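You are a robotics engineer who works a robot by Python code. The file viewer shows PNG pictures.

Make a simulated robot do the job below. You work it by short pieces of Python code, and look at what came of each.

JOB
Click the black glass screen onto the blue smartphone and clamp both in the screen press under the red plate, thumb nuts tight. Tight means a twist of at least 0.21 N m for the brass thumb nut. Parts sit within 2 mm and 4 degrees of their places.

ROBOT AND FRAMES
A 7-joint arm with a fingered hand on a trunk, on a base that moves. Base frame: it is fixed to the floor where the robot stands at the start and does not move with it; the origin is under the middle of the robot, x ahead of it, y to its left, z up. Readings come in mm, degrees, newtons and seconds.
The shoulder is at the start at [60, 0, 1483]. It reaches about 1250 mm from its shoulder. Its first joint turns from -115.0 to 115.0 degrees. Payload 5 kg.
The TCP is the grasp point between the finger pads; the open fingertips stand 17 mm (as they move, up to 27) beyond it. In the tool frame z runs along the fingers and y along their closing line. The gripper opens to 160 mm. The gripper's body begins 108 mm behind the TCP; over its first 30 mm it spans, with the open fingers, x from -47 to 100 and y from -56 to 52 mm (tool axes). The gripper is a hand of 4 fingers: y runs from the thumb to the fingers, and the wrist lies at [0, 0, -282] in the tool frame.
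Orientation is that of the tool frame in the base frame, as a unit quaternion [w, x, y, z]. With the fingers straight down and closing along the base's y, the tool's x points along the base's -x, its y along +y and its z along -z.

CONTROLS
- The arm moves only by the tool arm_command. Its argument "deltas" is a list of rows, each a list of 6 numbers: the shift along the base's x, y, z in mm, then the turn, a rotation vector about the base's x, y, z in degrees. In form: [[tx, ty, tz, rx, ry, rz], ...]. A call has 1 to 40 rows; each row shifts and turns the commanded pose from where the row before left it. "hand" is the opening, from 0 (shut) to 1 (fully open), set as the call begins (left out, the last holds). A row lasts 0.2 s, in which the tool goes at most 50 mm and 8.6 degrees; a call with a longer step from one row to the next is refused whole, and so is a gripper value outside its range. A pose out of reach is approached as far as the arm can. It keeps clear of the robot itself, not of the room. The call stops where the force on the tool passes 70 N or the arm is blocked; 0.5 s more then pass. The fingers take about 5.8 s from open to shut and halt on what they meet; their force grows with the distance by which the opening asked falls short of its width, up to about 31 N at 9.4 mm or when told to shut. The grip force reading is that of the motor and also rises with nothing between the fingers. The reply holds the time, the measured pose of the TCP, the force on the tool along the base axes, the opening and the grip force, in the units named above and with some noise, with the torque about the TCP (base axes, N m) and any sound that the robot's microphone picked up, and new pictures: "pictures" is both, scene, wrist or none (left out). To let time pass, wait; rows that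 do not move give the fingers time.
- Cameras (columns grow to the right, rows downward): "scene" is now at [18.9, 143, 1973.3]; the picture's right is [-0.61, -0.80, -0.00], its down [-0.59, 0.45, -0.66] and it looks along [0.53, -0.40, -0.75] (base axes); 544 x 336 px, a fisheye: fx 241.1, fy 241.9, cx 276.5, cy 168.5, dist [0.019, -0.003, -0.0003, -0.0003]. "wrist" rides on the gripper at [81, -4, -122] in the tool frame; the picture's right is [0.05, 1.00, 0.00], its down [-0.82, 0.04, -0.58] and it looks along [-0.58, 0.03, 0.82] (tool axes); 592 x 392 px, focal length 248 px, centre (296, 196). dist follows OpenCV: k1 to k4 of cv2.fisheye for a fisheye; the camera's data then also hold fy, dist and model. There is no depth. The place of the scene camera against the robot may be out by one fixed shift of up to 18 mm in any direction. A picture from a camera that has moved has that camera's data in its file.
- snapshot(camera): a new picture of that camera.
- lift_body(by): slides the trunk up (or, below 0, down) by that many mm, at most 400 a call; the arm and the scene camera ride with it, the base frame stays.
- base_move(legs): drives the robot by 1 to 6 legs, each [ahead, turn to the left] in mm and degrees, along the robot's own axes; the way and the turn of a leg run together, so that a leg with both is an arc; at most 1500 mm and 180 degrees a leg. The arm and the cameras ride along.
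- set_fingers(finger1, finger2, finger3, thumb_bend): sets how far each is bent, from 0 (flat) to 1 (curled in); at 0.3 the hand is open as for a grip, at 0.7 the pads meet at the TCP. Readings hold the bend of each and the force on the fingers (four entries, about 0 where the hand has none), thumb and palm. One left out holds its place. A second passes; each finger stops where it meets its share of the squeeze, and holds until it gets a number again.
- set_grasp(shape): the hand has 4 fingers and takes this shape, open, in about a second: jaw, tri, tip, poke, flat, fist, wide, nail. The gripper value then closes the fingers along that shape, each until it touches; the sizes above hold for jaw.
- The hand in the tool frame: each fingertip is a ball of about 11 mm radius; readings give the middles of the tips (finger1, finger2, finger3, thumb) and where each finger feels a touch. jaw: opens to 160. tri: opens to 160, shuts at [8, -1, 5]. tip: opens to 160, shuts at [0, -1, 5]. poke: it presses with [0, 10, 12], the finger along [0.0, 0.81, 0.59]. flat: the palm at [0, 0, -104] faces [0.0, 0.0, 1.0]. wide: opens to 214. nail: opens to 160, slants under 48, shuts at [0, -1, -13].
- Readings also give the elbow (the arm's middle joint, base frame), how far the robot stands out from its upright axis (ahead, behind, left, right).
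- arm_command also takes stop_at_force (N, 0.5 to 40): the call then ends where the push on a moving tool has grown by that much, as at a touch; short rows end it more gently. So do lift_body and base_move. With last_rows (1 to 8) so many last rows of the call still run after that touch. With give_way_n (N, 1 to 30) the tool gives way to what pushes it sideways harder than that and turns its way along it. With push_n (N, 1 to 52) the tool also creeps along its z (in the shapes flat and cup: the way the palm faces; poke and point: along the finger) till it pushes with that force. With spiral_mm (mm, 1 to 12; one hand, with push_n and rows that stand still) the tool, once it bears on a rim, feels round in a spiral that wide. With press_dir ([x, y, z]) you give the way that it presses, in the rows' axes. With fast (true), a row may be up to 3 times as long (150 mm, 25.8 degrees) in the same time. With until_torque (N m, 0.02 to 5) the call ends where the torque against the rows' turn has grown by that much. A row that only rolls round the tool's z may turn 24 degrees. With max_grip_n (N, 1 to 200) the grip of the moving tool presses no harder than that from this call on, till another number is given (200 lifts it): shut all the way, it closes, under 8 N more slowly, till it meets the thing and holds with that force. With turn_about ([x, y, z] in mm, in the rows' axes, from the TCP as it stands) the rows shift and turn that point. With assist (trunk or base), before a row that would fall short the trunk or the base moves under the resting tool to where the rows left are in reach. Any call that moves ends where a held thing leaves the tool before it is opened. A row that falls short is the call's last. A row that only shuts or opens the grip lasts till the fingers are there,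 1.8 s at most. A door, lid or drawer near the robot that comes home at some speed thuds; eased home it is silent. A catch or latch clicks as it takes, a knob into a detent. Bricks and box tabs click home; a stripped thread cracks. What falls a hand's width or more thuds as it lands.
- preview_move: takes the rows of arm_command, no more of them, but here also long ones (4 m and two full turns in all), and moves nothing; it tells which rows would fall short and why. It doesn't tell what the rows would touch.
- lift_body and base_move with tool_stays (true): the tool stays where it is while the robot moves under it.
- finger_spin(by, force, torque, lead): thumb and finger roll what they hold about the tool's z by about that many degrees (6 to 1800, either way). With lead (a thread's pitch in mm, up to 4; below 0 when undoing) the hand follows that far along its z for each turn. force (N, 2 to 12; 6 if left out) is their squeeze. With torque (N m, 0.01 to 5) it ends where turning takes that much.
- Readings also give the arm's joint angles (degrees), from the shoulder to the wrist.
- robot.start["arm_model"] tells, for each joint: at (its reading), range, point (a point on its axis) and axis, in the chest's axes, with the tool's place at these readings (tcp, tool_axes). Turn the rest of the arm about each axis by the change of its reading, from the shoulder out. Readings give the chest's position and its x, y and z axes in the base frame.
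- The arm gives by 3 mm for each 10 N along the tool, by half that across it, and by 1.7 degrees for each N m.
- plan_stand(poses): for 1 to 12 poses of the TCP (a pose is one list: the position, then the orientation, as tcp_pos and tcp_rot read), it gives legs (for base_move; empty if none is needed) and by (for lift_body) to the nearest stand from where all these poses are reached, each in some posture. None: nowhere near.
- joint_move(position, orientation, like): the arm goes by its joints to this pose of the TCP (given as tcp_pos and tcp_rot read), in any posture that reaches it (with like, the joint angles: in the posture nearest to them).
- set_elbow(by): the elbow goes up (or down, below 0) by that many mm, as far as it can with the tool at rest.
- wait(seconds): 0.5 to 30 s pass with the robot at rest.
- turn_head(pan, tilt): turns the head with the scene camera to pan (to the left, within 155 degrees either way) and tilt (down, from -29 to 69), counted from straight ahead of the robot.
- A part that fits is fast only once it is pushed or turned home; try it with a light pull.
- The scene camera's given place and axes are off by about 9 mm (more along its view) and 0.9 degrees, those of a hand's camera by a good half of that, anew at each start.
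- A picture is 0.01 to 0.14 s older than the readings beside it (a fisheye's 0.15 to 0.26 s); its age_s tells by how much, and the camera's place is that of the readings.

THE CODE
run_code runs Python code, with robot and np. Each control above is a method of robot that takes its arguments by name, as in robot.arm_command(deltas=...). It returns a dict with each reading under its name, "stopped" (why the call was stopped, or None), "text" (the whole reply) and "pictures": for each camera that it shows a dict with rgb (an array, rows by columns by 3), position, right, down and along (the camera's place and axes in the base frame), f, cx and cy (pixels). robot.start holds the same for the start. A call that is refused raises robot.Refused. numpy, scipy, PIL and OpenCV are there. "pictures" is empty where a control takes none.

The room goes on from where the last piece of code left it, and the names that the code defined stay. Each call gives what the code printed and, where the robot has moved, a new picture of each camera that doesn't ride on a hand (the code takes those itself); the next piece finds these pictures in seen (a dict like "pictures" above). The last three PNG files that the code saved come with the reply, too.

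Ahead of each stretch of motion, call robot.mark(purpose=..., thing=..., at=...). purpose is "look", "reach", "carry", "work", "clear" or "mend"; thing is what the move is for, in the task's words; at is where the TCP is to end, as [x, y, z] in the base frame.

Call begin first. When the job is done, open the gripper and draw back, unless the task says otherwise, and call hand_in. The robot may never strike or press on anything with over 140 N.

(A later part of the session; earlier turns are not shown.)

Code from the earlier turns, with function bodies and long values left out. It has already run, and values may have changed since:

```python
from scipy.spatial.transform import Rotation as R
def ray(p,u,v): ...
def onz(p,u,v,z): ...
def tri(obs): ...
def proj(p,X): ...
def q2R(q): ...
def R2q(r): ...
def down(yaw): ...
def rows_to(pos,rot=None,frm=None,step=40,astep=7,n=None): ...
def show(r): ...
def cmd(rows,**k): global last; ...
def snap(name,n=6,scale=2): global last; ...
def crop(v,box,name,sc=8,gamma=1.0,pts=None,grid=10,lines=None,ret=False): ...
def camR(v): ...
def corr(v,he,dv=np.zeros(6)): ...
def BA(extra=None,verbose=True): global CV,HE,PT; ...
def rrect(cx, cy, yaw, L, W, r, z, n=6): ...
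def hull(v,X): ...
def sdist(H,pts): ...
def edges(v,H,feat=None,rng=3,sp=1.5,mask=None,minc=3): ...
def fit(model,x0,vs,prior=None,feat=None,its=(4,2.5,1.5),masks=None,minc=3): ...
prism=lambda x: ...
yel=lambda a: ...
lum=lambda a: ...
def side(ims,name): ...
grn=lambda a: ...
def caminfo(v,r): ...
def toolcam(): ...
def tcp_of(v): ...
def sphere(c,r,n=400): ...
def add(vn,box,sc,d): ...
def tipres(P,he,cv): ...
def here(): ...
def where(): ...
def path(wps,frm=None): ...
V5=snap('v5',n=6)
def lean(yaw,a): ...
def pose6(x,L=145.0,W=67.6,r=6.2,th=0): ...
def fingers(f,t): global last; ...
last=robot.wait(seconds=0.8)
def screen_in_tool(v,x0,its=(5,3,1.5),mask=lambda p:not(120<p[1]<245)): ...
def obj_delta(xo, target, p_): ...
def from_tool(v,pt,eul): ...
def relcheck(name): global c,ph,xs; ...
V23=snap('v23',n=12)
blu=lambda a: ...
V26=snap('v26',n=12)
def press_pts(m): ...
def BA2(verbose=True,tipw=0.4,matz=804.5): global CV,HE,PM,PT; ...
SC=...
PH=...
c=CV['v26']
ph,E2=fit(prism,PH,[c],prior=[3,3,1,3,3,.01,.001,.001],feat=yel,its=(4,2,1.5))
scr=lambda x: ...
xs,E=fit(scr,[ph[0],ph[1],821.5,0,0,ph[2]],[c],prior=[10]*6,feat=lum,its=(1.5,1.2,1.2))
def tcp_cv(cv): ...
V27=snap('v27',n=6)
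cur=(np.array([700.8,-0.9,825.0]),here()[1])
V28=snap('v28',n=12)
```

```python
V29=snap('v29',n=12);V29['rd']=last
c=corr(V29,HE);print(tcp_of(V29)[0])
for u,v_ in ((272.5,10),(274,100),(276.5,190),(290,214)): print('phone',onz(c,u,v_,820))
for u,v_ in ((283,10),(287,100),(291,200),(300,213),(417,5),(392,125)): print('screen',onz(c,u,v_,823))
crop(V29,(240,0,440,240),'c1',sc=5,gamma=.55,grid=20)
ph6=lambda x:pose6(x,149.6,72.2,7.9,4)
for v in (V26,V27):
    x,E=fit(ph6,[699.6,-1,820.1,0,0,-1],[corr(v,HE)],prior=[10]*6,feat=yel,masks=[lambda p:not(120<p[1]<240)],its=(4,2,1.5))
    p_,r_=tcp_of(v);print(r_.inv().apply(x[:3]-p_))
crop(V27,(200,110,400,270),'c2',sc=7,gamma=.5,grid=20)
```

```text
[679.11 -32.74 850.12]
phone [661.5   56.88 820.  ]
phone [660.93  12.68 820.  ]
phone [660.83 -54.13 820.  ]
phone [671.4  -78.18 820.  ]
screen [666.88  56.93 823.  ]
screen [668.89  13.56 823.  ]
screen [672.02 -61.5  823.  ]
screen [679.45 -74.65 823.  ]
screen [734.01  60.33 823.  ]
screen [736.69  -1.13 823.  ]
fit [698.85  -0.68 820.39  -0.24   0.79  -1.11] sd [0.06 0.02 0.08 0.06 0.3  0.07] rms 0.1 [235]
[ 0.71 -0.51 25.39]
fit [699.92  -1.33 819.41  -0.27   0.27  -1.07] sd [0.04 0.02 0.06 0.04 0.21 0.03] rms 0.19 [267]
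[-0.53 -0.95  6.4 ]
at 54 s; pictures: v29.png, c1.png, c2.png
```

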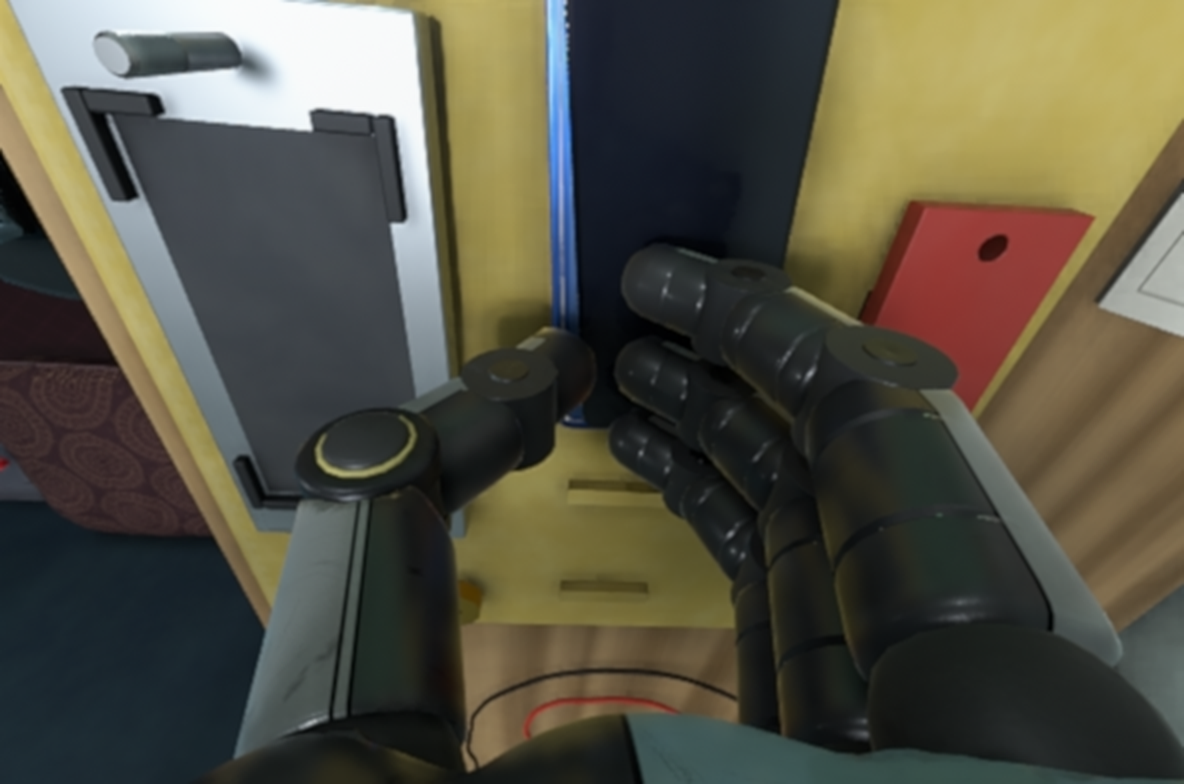

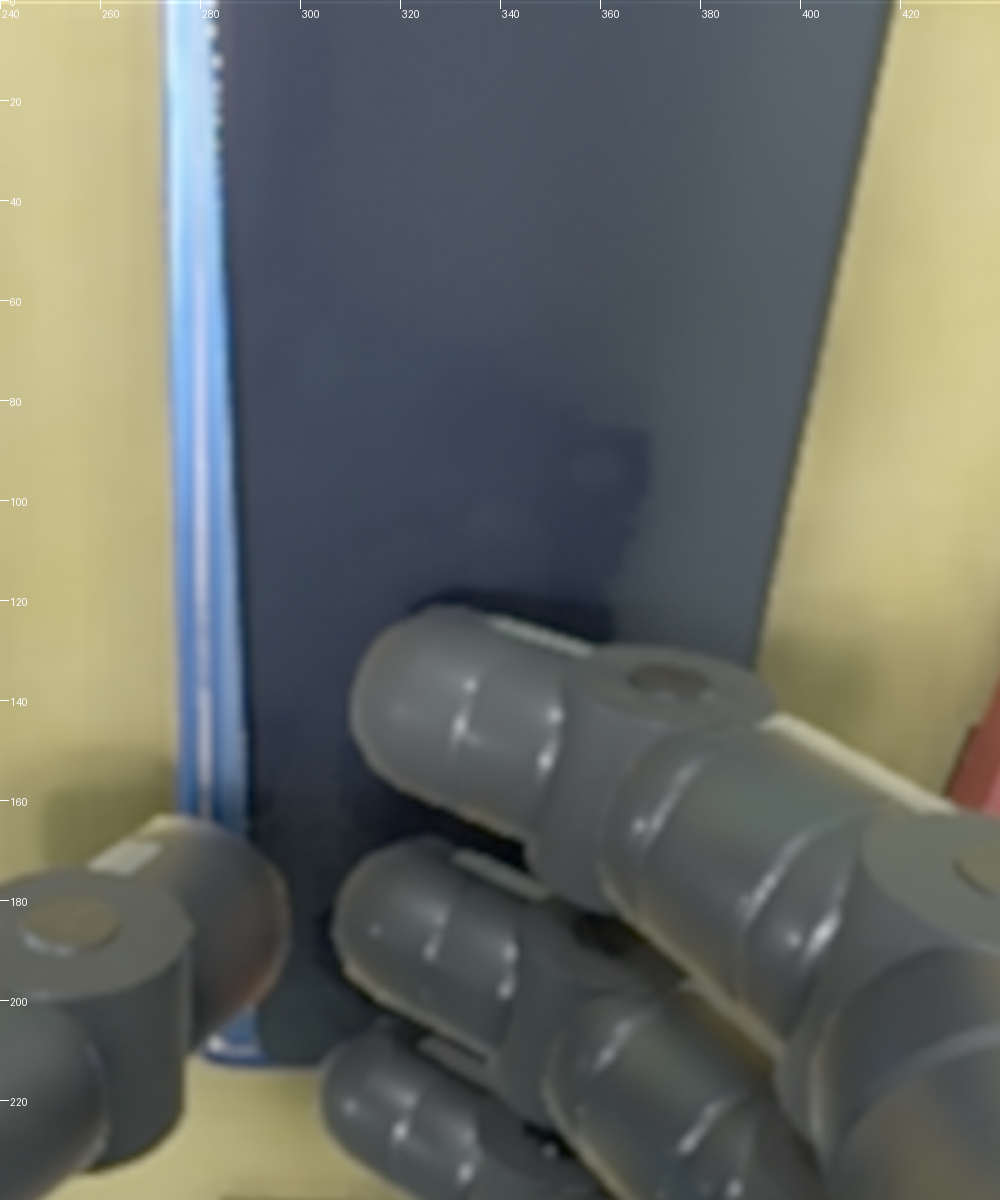

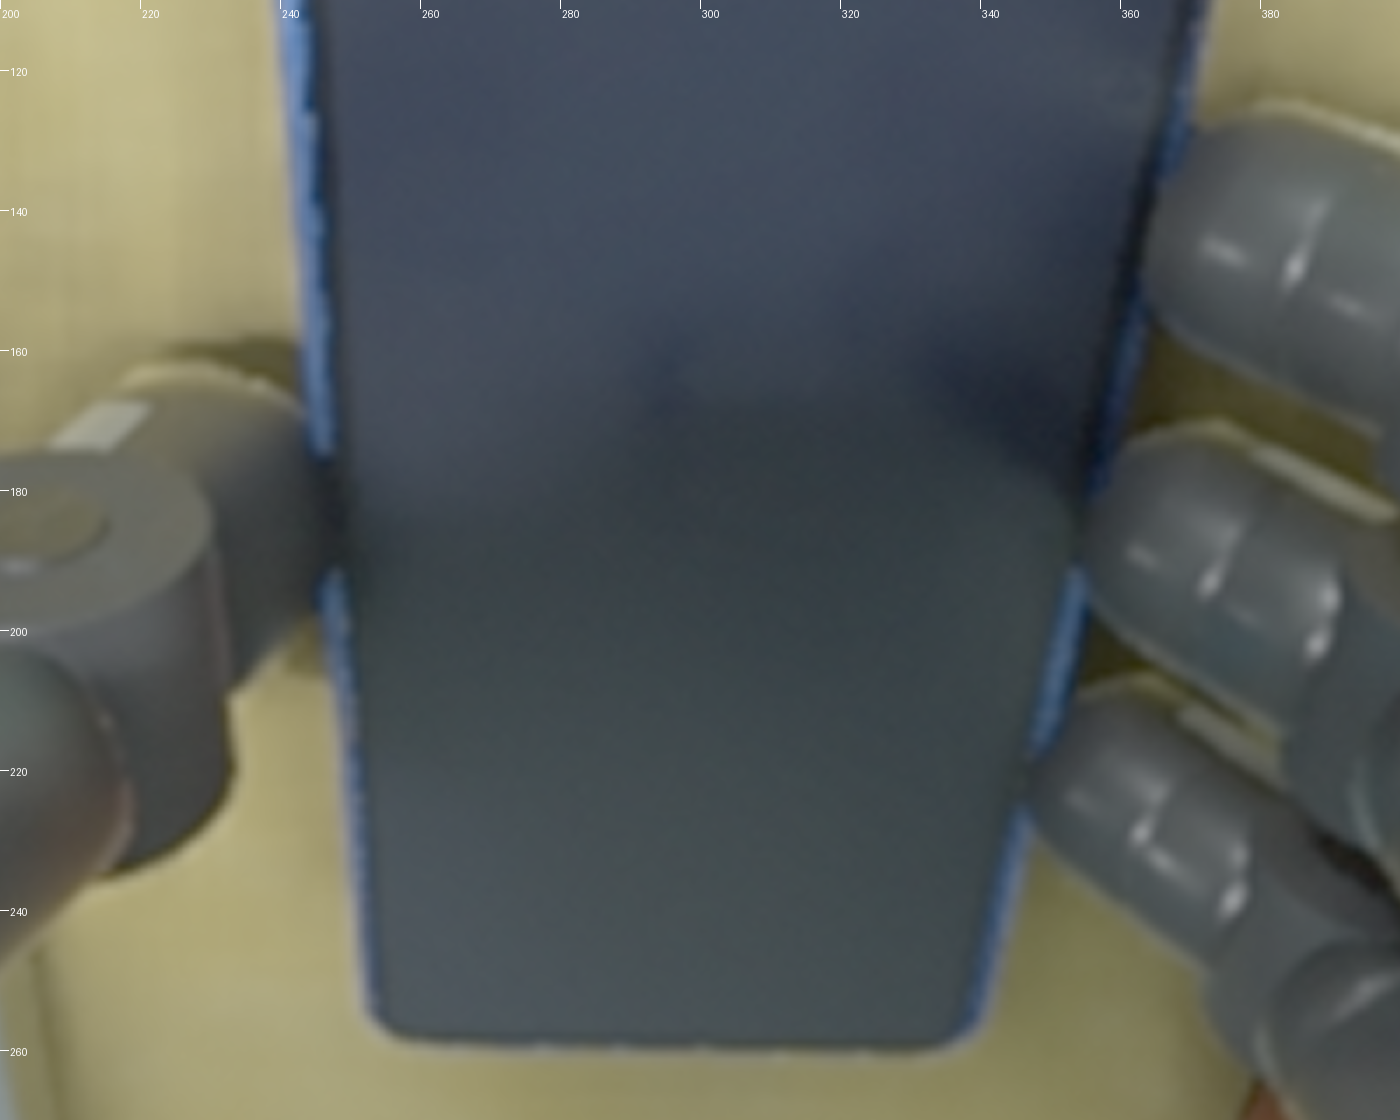

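```python
robot.mark(purpose='mend',thing='black glass screen',at=[698,-2,833])
cmd(path([([698,-1,843],lean(-90.3,-1.2),dict(n=16))]),hand=0.58);print(last['fingertips']);p_,r_=where()
V30=snap('v30',n=12);V30['rd']=last
crop(V30,(220,25,410,265),'c1',sc=5,gamma=.6,grid=20)
```

```text
t 57.5 stop: None pos [698.4, 0.5, 843.5] eul [  1.38  -0.4  -90.33] F [0.4, 0.6, -0.6] T [0.01, -0.02, -0.01] w 92.3 gf 0.0 ff [0.0, 0.1, 0.1, 0.0, 0.1, 0.1]
   extra {"joints allow a turn about the tool's z of": [230.0, -230.0]}
[[30.5, 56.8, 5.7], [0.7, 57.0, 5.6], [-29.9, 56.0, 5.9], [0.2, -59.5, 4.0]]
  TCP [696.84   0.88 842.85] [  1.44  -0.36 -90.47]
at 58 s; pictures: scene, v30.png, c1.png
```

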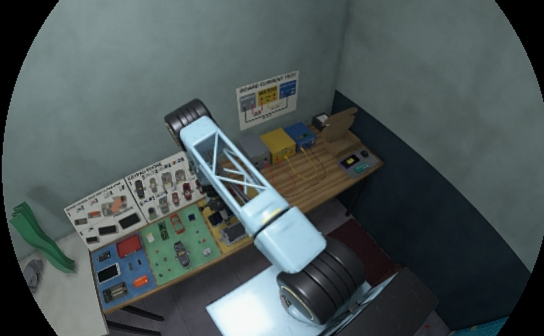

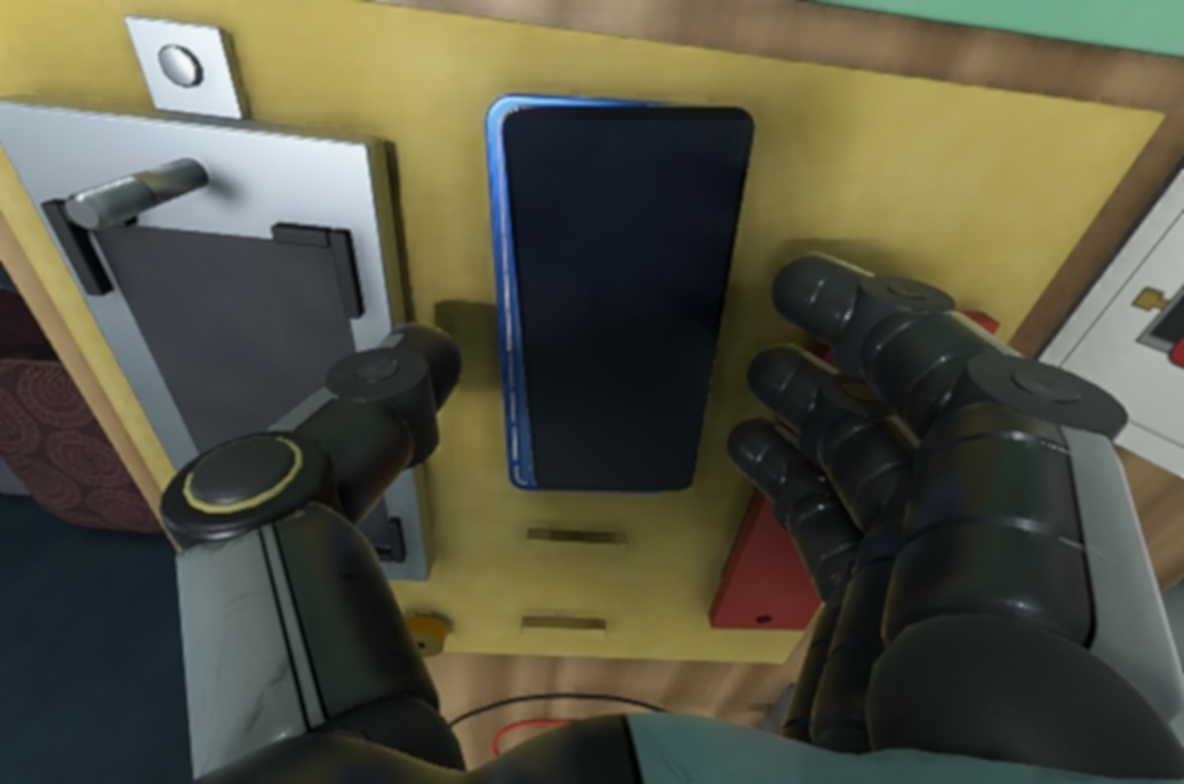

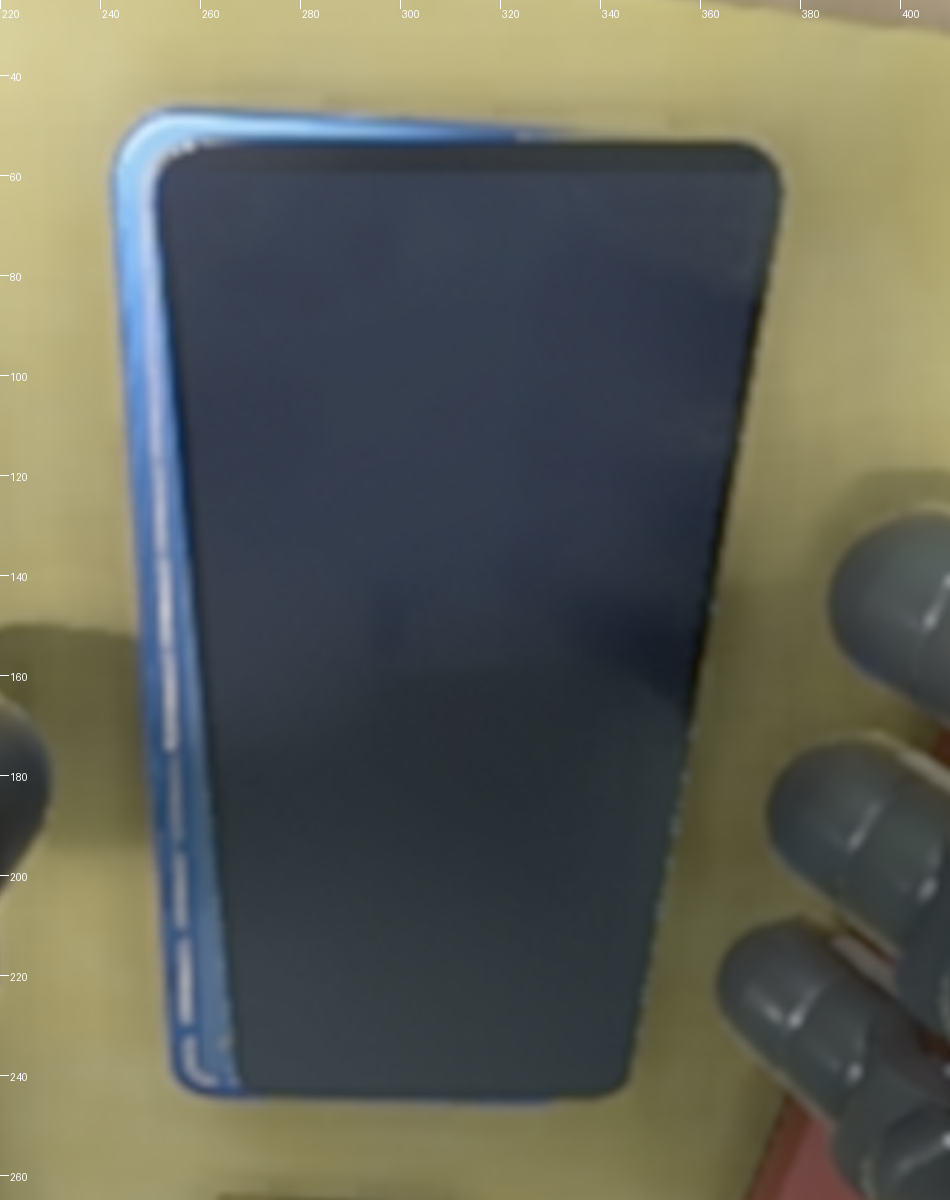

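```python
c=corr(V30,HE)
scr=lambda x:pose6(x,145.7,67.6,6.4)
for v,x0,m in ((V5,[687.6,-171,815,0,0,-8],lambda p:not(120<p[1]<240)),(V23,[700.1,-1.5,823,0,0,-1.4],lambda p:not(155<p[1]<195 and p[0]<250)),(V26,[699,-0.5,822,0,0,-1.3],None)):
    fit(scr,x0,[corr(v,HE)],prior=[10]*6,feat=lum if v is V5 else blu,masks=[m],its=(2,1.5,1.2))
xs,E=fit(scr,[702,-1,822,0,0,2.5],[c],prior=[10]*6,feat=lum,its=(4,2,1.5))
ph,E2=fit(prism,np.r_[696.5,-2.5,-0.3,149.7,72.2,7.9,819.6,4.4],[c],prior=[3,3,1,.01,.01,.01,3,.001],feat=yel,masks=[lambda p:p[0]<300],its=(4,2,1.5))
crop(V30,(220,25,410,265),'c1',sc=5,gamma=.6,grid=20,lines=[hull(c,scr(xs)),hull(c,prism(ph))])
print(xs[:3]-[ph[0],ph[1],ph[6]],xs[5]-ph[2],p_)
```

```text
fit [ 687.51 -170.86  814.91    0.18   -0.01   -7.92] sd [0.03 0.02 0.06 0.04 0.16 0.03] rms 0.1 [243]
fit [699.96  -1.26 823.16  -0.1   -0.13  -1.46] sd [0.03 0.02 0.06 0.05 0.14 0.02] rms 0.1 [377]
fit [698.83  -0.25 822.05   0.06   0.41  -1.36] sd [0.03 0.02 0.08 0.06 0.17 0.03] rms 0.11 [387]
fit [701.81   0.04 821.68   0.04  -1.79   2.31] sd [0.04 0.02 0.06 0.06 0.28 0.03] rms 0.1 [383]
fit [696.24  -1.26  -0.55 149.7   72.2    7.9  819.53   4.4 ] sd [0.03 0.04 0.03 0.01 0.01 0.01 0.12 0.  ] rms 0.1 [196]
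[5.56 1.3  2.15] 2.8639129272754547 [696.84   0.88 842.85]
at 58 s; pictures: c1.png
```

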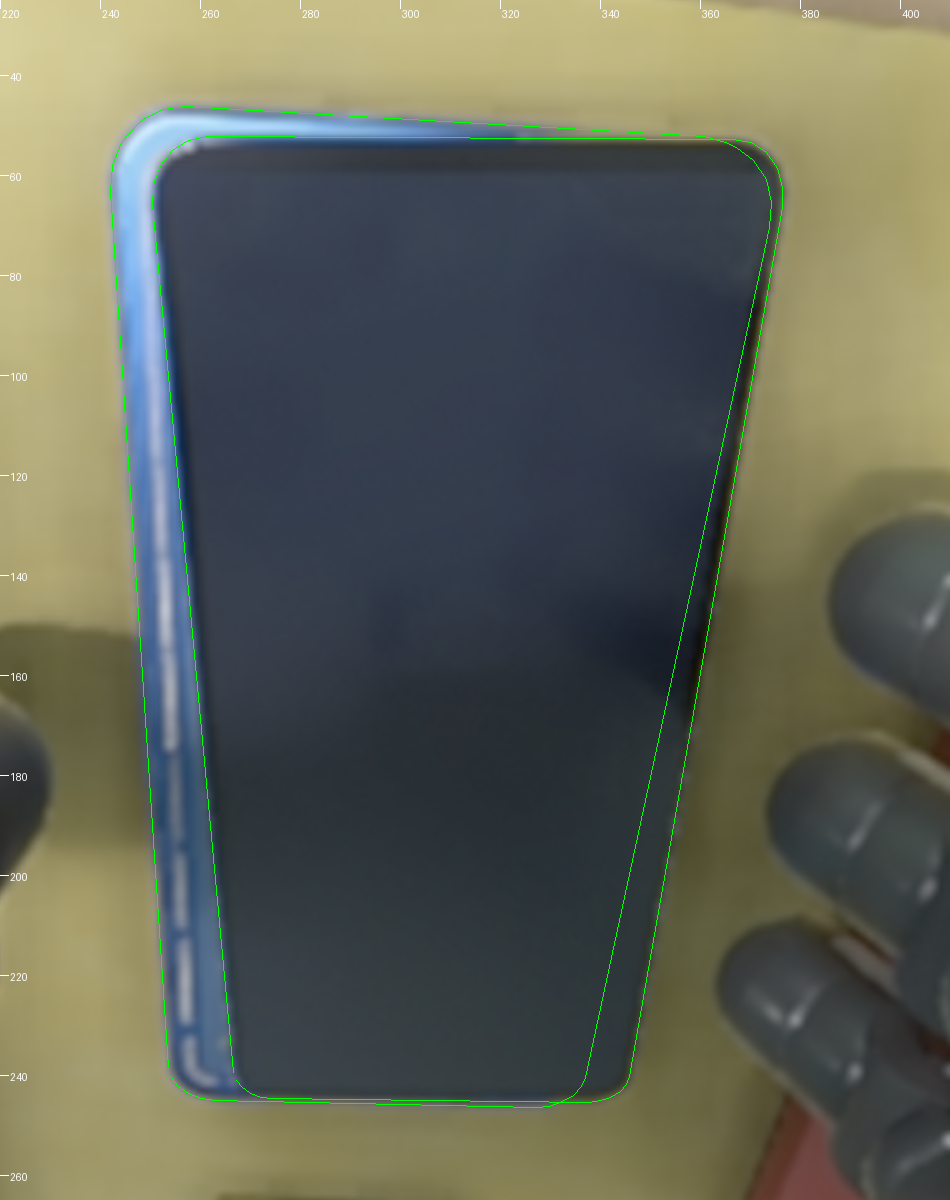

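```python
cmd(path([([699.3,0.5,837],lean(-90.55,-1.3),dict(n=2)),([699.3,0.2,831.9],None,dict(n=2))]),hand=0.475);print(last['fingertips']);p_,r_=where()
cmd([[-2,-0.3,0,0,0,0],[-2,-1.5,0,0,0,0],[-2,-0.9,0,0,0,0],[-1.2,-0.3,0,0,0,0]]);p_,r_=where()
V31=snap('v31',n=12);V31['rd']=last
crop(V31,(220,25,410,265),'c1',sc=5,gamma=.6,grid=20)
```

```text
t 58.8 stop: None pos [699.9, -0.8, 831.1] eul [  1.21   0.41 -90.32] F [-0.2, -0.5, 0.5] T [-0.02, 0.03, 0.0] w 72.9 gf 0.2 ff [0.0, 0.0, 0.1, 0.2, 0.8, 0.0]
   extra {'touch': [None, None, None, [0.3, -38.5, 11.4]], "joints allow a turn about the tool's z of": [230.0, -230.0]}
[[29.9, 46.5, 6.0], [0.1, 46.8, 5.5], [-30.1, 47.2, 5.7], [-0.3, -48.7, 4.0]]
  TCP [700.22  -0.57 832.52] [  1.35   0.36 -90.36]
t 60.1 stop: None pos [694.0, -2.9, 831.8] eul [  1.21   0.41 -90.32] F [0.1, 0.0, -0.3] T [-0.01, -0.01, 0.01] w 75.2 gf 0.2 ff [0.0, 0.0, 0.0, 0.0, 0.1, 0.0]
   extra {"joints allow a turn about the tool's z of": [230.0, -230.0]}
  TCP [693.61  -3.32 832.62] [  1.35   0.29 -90.37]
at 60 s; pictures: scene, v31.png, c1.png
```

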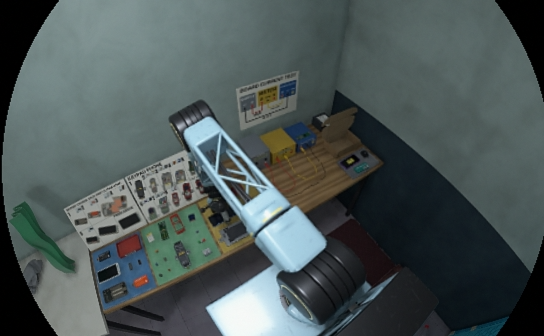

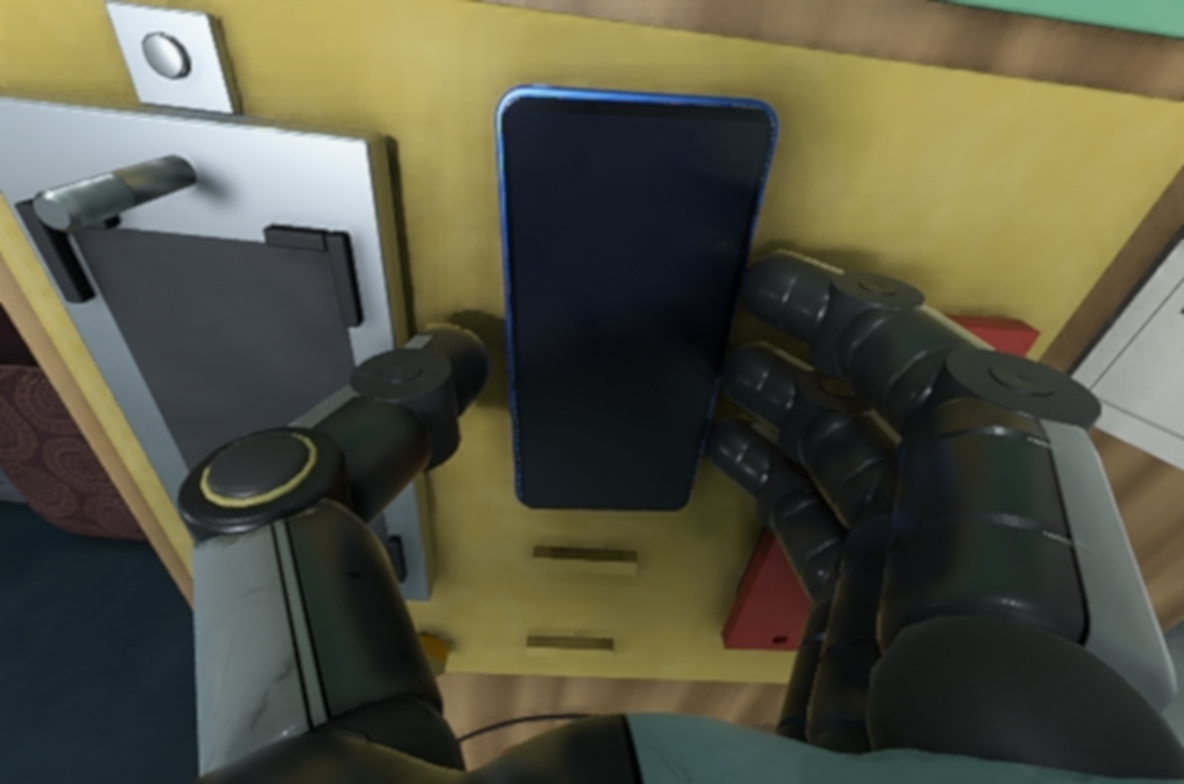

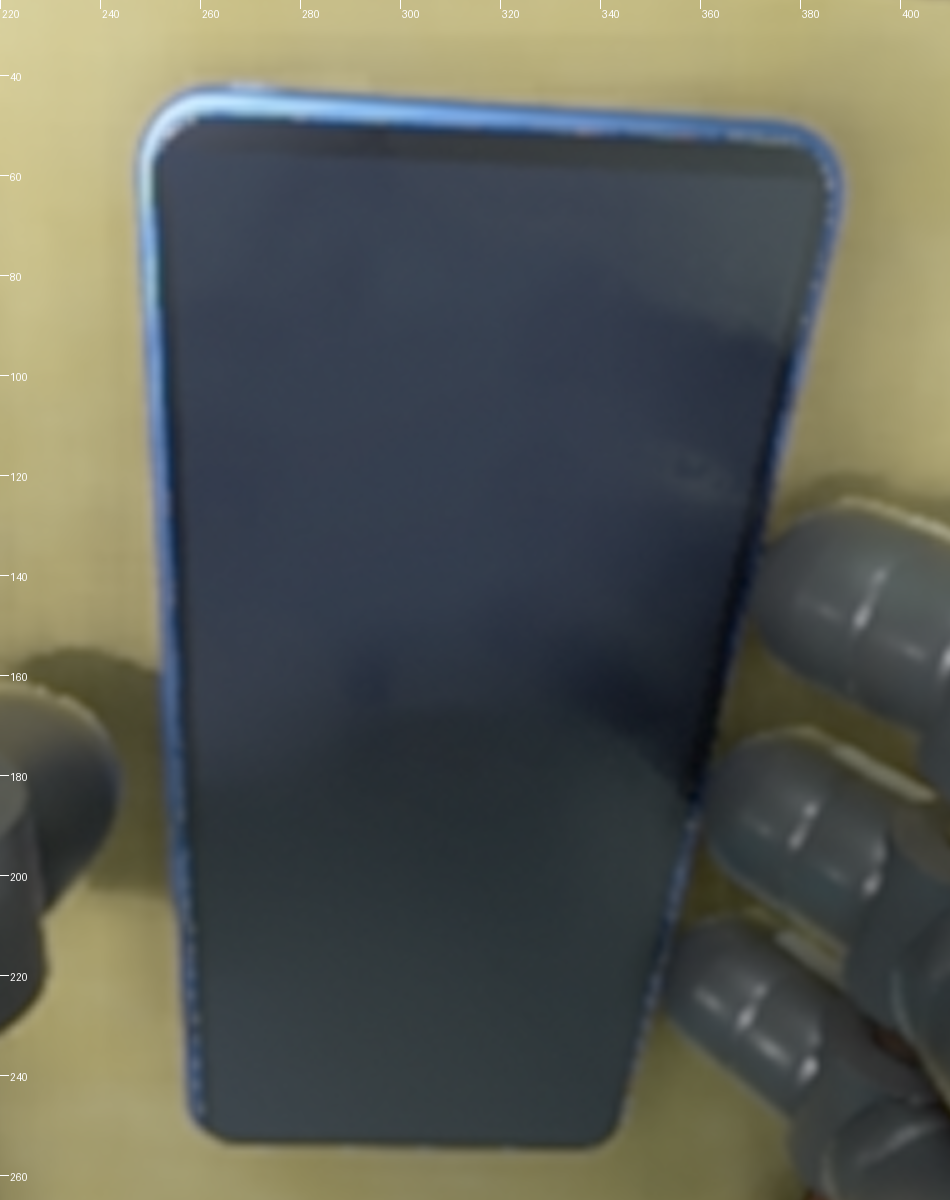

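```python
def both(v,x0,mask=None,its=(4,2,1.5)):
    c=corr(v,HE)
    ph,E2=fit(prism,np.r_[x0[:3],149.7,72.2,7.9,820,4.4],[c],prior=[5,5,2,.01,.01,.01,3,.001],feat=yel,masks=[mask],its=its)
    xs,E=fit(scr,[ph[0],ph[1]+.4,ph[6]+2.3,0,0,ph[2]],[c],prior=[10]*6,feat=blu,masks=[mask],its=(1.8,1.2,1.2))
    print('screen-phone',xs[:3]-[ph[0],ph[1],ph[6]],xs[3:5],xs[5]-ph[2]);return ph,xs
ph,xs=both(V26,[699,-1,-1])
ph,xs=both(V23,[700,-1.8,-1],mask=lambda p:p[1]<150 or (p[0]>300 and p[1]<246))
ph,xs=both(V31,[697.5,-1.5,-0.6],mask=lambda p:not(125<p[1]<240 and p[0]>300))
```

```text
fit [698.87  -0.76  -0.94 149.7   72.2    7.9  820.47   4.4 ] sd [0.02 0.02 0.03 0.01 0.01 0.01 0.06 0.  ] rms 0.2 [399]
fit [698.83  -0.25 822.05   0.06   0.41  -1.35] sd [0.03 0.02 0.08 0.06 0.17 0.03] rms 0.11 [387]
screen-phone [-0.04  0.51  1.58] [0.06 0.41] -0.4160401789442665
fit [700.22  -1.29  -0.91 149.7   72.2    7.9  820.62   4.4 ] sd [0.03 0.03 0.04 0.01 0.01 0.01 0.07 0.  ] rms 0.19 [298]
fit [699.97  -1.2  822.61   0.94  -1.34  -1.32] sd [0.05 0.03 0.22 0.22 0.51 0.03] rms 0.1 [280]
screen-phone [-0.25  0.09  1.99] [ 0.94 -1.34] -0.40651166474793055
fit [697.1   -2.46  -0.43 149.7   72.02   7.9  820.66   4.4 ] sd [0.03 0.03 0.03 0.01 0.05 0.01 0.06 0.  ] rms 0.11 [343]
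fit [697.31  -1.94 822.98  -0.05  -0.04  -0.04] sd [0.03 0.02 0.06 0.04 0.15 0.03] rms 0.1 [330]
screen-phone [0.21 0.52 2.31] [-0.05 -0.04] 0.3901439098656193
at 60 s; pictures: none, as the robot has not moved
```

```python
robot.mark(purpose='work',thing='black glass screen',at=[697.8,-2.3,840])
cmd([[1.5,0,6,0,0,0],[1.5,0.3,7.5,0,0,0]])
cmd(path([([697.8,-2.3,844],down(-90.4),dict(n=10))]),hand=0.13);p_,r_=where()
cmd([[0,0,-1,0,0,0]]+[[0]*6]*8,push_n=20);p_,r_=where()
V32=snap('v32',n=8);V32['rd']=last
ph,xs=both(V32,[697.5,-2,-0.4],mask=lambda p:not(115<p[1]<260 and p[0]>300) and not(155<p[1]<240))
```

```text
t 61.0 stop: None pos [696.0, -3.9, 845.7] eul [  1.21   0.41 -90.32] F [0.4, 0.0, 0.6] T [0.04, -0.01, -0.01] w 75.2 gf 0.1 ff [0.0, 0.1, 0.0, 0.0, 0.1, 0.0]
   extra {"joints allow a turn about the tool's z of": [230.0, -230.0]}
t 63.4 stop: None pos [697.9, -2.9, 843.2] eul [ -0.16   0.16 -90.32] F [-0.3, 0.1, -0.6] T [0.0, -0.03, 0.04] w 19.7 gf 0.2 ff [0.0, 0.0, 0.1, 0.0, 0.0, 0.0]
   extra {"joints allow a turn about the tool's z of": [230.0, -230.0]}
  TCP [697.22  -1.81 843.49] [ -0.11   0.   -90.34]
t 65.4 stop: None pos [697.8, -1.7, 838.8] eul [ -0.24   0.08 -90.32] F [-2.3, 1.2, 21.8] T [-0.06, 0.22, -0.04] w 21.0 gf 0.0 ff [2.9, 1.2, 5.2, 0.0, 12.6, 0.0]
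   extra {'mean force': [-1.53, 0.6, 19.23], 'touch': [[29.7, 18.8, 17.8], [0.0, 18.8, 18.0], [-31.0, 17.9, 17.8], [0.3, -25.9, 18.4]], "joints allow a turn about the tool's z of": [230.0, -230.0], 'heard': 'snap'}
  TCP [699.15  -1.62 841.35] [ -0.27   0.09 -90.3 ]
fit [697.54  -1.8   -0.43 149.7   72.01   7.9  820.99   4.4 ] sd [0.05 0.02 0.05 0.01 0.06 0.01 0.1  0.  ] rms 0.1 [234]
fit [697.67  -1.34 822.19   0.01   0.46  -0.09] sd [0.05 0.02 0.08 0.08 0.39 0.06] rms 0.1 [224]
screen-phone [0.13 0.46 1.2 ] [0.01 0.46] 0.34077769209482095
at 65 s; pictures: scene, v32.png
```

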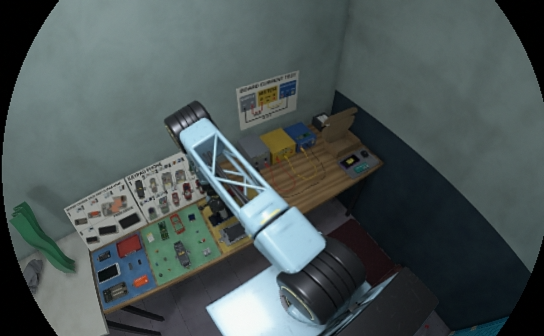

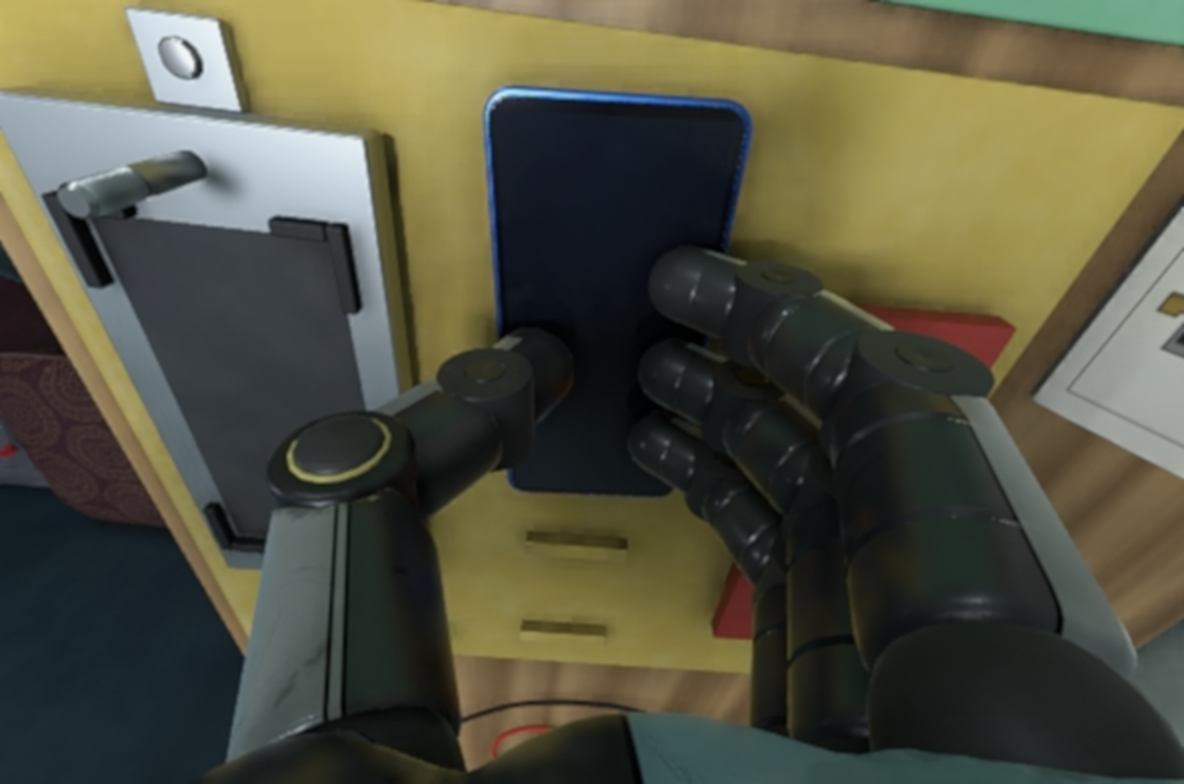

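```python
robot.mark(purpose='reach',thing='blue smartphone with the screen',at=[698,-2,823])
cmd([[0,0,5.5,0,0,0],[0,0,5.5,0,0,0]])
p_,r_=where()
cmd(path([([698,-2.1,844.5],lean(-90.4,-0.9),dict(n=11)),([698,-2.1,826],None,dict(n=3))]),hand=0.53);p_,r_=where()
cmd([[0,0,-0.8,0,0,0]]*7,stop_at_force=2);p_,r_=where()
cmd([[0]*6],hand=0,max_grip_n=12);print(last['fingertips']);where()
V33=snap('v33',n=6);V33['rd']=last
ph6=lambda x:pose6(x,149.7,72.1,7.9,4.4)
def phone_in_tool(v,x0=None,feat=yel,mask=lambda p:not(120<p[1]<240),its=(4,2,1.5)):
    p_,r_=tcp_of(v)
    if x0 is None: x0=from_tool(v,*PIT)
    x,E=fit(ph6,x0,[corr(v,HE)],prior=[10]*6,feat=feat,masks=[mask],its=its)
    a=r_.inv().apply(x[:3]-p_);e=(down(-90)*r_.inv()*R.from_euler('xyz',x[3:],degrees=True)).as_euler('xyz',degrees=True)
    print(' in tool',a,e);return x,(a,e)
x,PIT=phone_in_tool(V33,[697.4,-2,820.6,0,0,-0.4])
```

```text
t 66.2 stop: None pos [698.6, -2.0, 844.1] eul [ -0.32  -0.   -90.32] F [-0.1, 0.3, 0.7] T [0.01, -0.03, 0.01] w 19.6 gf 0.1 ff [0.0, 0.1, 0.0, 0.0, 0.0, 0.0]
   extra {"joints allow a turn about the tool's z of": [230.0, -230.0]}
  TCP [697.    -2.33 844.42] [ -0.26   0.05 -90.43]
t 69.4 stop: None pos [699.0, -2.0, 825.3] eul [  0.73  -0.24 -90.41] F [0.1, 1.0, 0.3] T [0.02, 0.0, 0.0] w 85.0 gf 0.0 ff [0.1, 0.0, 0.0, 0.1, 0.1, 0.0]
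   extra {"joints allow a turn about the tool's z of": [230.0, -230.0]}
  TCP [699.55  -0.71 825.85] [  0.78  -0.13 -90.4 ]
t 70.9 stop: stopped in row 5: the force on the tool changed by as much as was asked; the commanded pose now lies on the row's line, as far along as the tool got pos [699.0, -2.4, 821.6] eul [  0.73  -0.24 -90.41] F [-1.2, 1.0, 0.3] T [-0.03, 0.05, -0.01] w 85.1 gf 0.1 ff [0.0, 0.1, 0.1, 0.0, 0.5, 0.0]
   extra {'touch': [None, None, None, [5.4, -62.0, 17.5]], "joints allow a turn about the tool's z of": [230.0, -230.0], 'stopped in row 5': "the force on the tool changed by as much as was asked; the commanded pose now lies on the row's line, as far along as the tool got"}
  TCP [698.98  -2.66 822.35] [  0.74  -0.2  -90.39]
t 72.5 stop: None pos [698.8, -3.0, 823.1] eul [  0.73  -0.08 -90.32] F [-0.3, 1.0, 0.1] T [0.02, 0.04, 0.01] w 67.3 gf 11.7 ff [3.5, 3.6, 3.6, 0.1, 11.5, 0.1]
   extra {'mean force': [-0.43, 0.14, 0.54], 'touch': [[30.8, 34.3, 5.3], [-0.6, 33.9, 6.8], [-30.1, 32.7, 5.8], [0.1, -39.0, 5.0]], "joints allow a turn about the tool's z of": [230.0, -230.0]}
[[30.3, 42.1, 5.7], [0.6, 41.3, 5.9], [-29.8, 41.8, 6.3], [-0.4, -48.3, 3.4]]
  TCP [699.53  -1.78 823.13] [  0.74  -0.12 -90.34]
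fit [697.13  -2.08 820.21  -0.07  -0.24  -0.51] sd [0.04 0.02 0.06 0.04 0.19 0.03] rms 0.19 [275]
 in tool [-0.31 -2.44  2.89] [ 0.05  0.5  -0.17]
at 73 s; pictures: scene, v33.png
```

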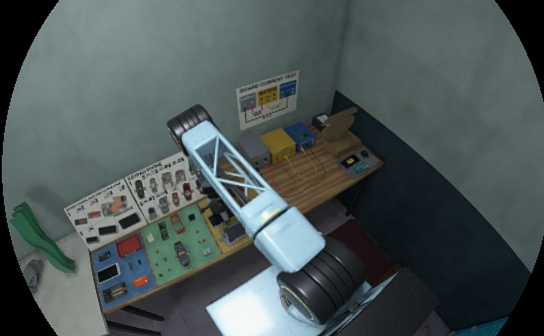

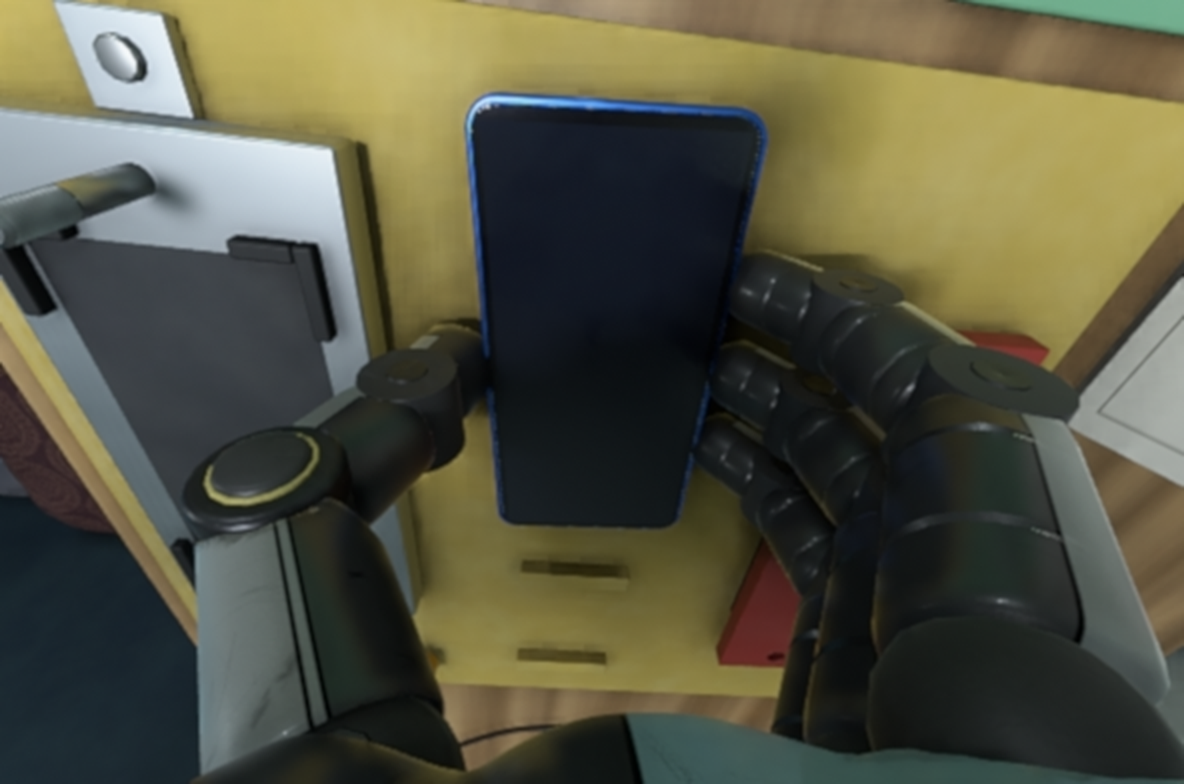

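```python
robot.mark(purpose='carry',thing='blue smartphone with the screen',at=[574,-42,835])
cmd([[0,0,0.5,0,0,0],[0,0,0.7,0,0,0],[0,0,0.8,0,0,0]]);print(last['fingertips']);where()
V34=snap('v34',n=4);V34['rd']=last
x,_=phone_in_tool(V34)
```

```text
t 73.2 stop: None pos [698.0, -2.5, 824.5] eul [  0.89  -0.08 -90.49] F [0.2, -0.7, -0.7] T [-0.01, 0.03, -0.02] w 67.3 gf 11.9 ff [3.6, 3.6, 3.6, 0.0, 10.9, 0.0]
   extra {'touch': [[29.5, 34.6, 6.1], [-0.1, 34.2, 6.4], [-29.7, 33.4, 6.6], [0.3, -38.2, 4.1]], "joints allow a turn about the tool's z of": [230.0, -230.0]}
[[30.3, 42.1, 5.7], [0.6, 41.3, 5.9], [-29.8, 41.8, 6.3], [-0.4, -48.3, 3.4]]
  TCP [699.53  -2.88 825.64] [  0.87  -0.11 -90.4 ]
fit [697.15  -3.19 822.7   -0.07  -0.47  -0.55] sd [0.04 0.02 0.05 0.04 0.19 0.03] rms 0.11 [275]
 in tool [-0.32 -2.42  2.9 ] [ 0.04  0.4  -0.14]
at 73 s; pictures: scene, v34.png
```

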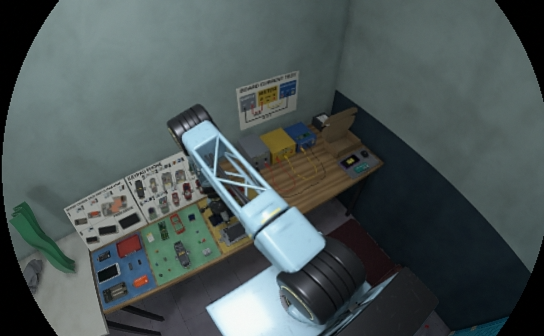

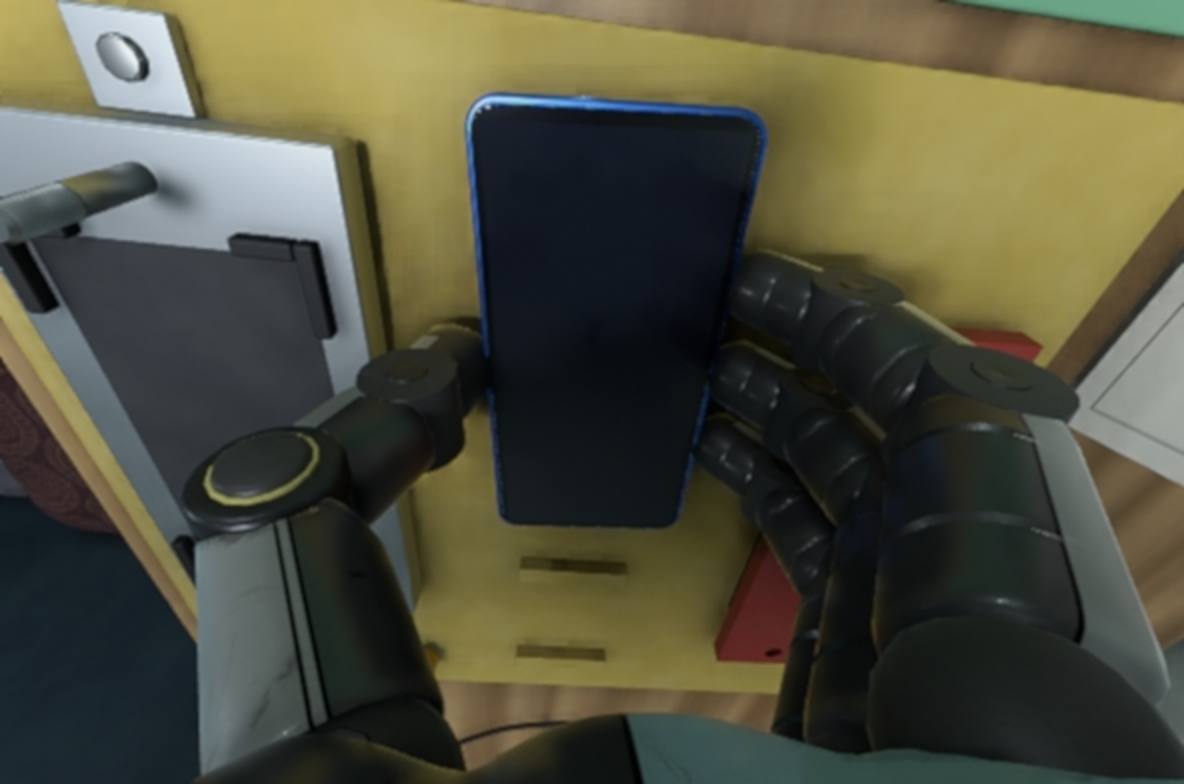

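```python
from scipy.interpolate import PchipInterpolator
def smooth(pts,rot,n,frm=None,rot_by=0.8):
    p0,r0=here() if frm is None else frm
    P=np.vstack([p0,np.array(pts,float)]);s=np.r_[0,np.cumsum(np.linalg.norm(np.diff(P,axis=0),axis=1))];s/=s[-1]
    t=np.linspace(0,1,n+1);u=(1-np.cos(np.pi*t))/2
    Q=PchipInterpolator(s,P)(u);rv=(rot*r0.inv()).as_rotvec(degrees=True)
    w_=(1-np.cos(np.pi*np.clip(t/rot_by,0,1)))/2
    return [list(map(float,np.r_[Q[i+1]-Q[i],rv*(w_[i+1]-w_[i])])) for i in range(n)]
def avg_here():
    p_,r_=here();return (p_+np.array(last['tcp_pos']))/2,r_
rows=smooth([[698.5,-3.5,833],[692,-15,842],[668,-41,844],[635,-46,844],[582,-42.5,842],[574,-41.9,838.5]],lean(-93.77,-0.5),18,frm=avg_here())
cmd(rows);p_,r_=where()
V35=snap('v35',n=12);V35['rd']=last
crop(V35,(200,0,420,160),'c1',sc=7,gamma=.6)
crop(V35,(220,215,380,320),'c2',sc=9,gamma=.6)
```

```text
t 77.1 stop: None pos [574.7, -42.1, 837.7] eul [  0.64   0.18 -93.65] F [-0.9, -0.1, -1.4] T [-0.01, 0.04, -0.03] w 67.3 gf 12.0 ff [3.6, 3.7, 3.6, 0.0, 10.8, 0.1]
   extra {'touch': [[30.3, 33.8, 5.9], [0.5, 34.3, 5.5], [-30.0, 32.5, 5.7], [-0.9, -38.3, 4.3]], "joints allow a turn about the tool's z of": [280.0, -280.0]}
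  TCP [573.07 -40.48 838.96] [  0.58   0.28 -93.7 ]
at 77 s; pictures: scene, v35.png, c1.png, c2.png
```

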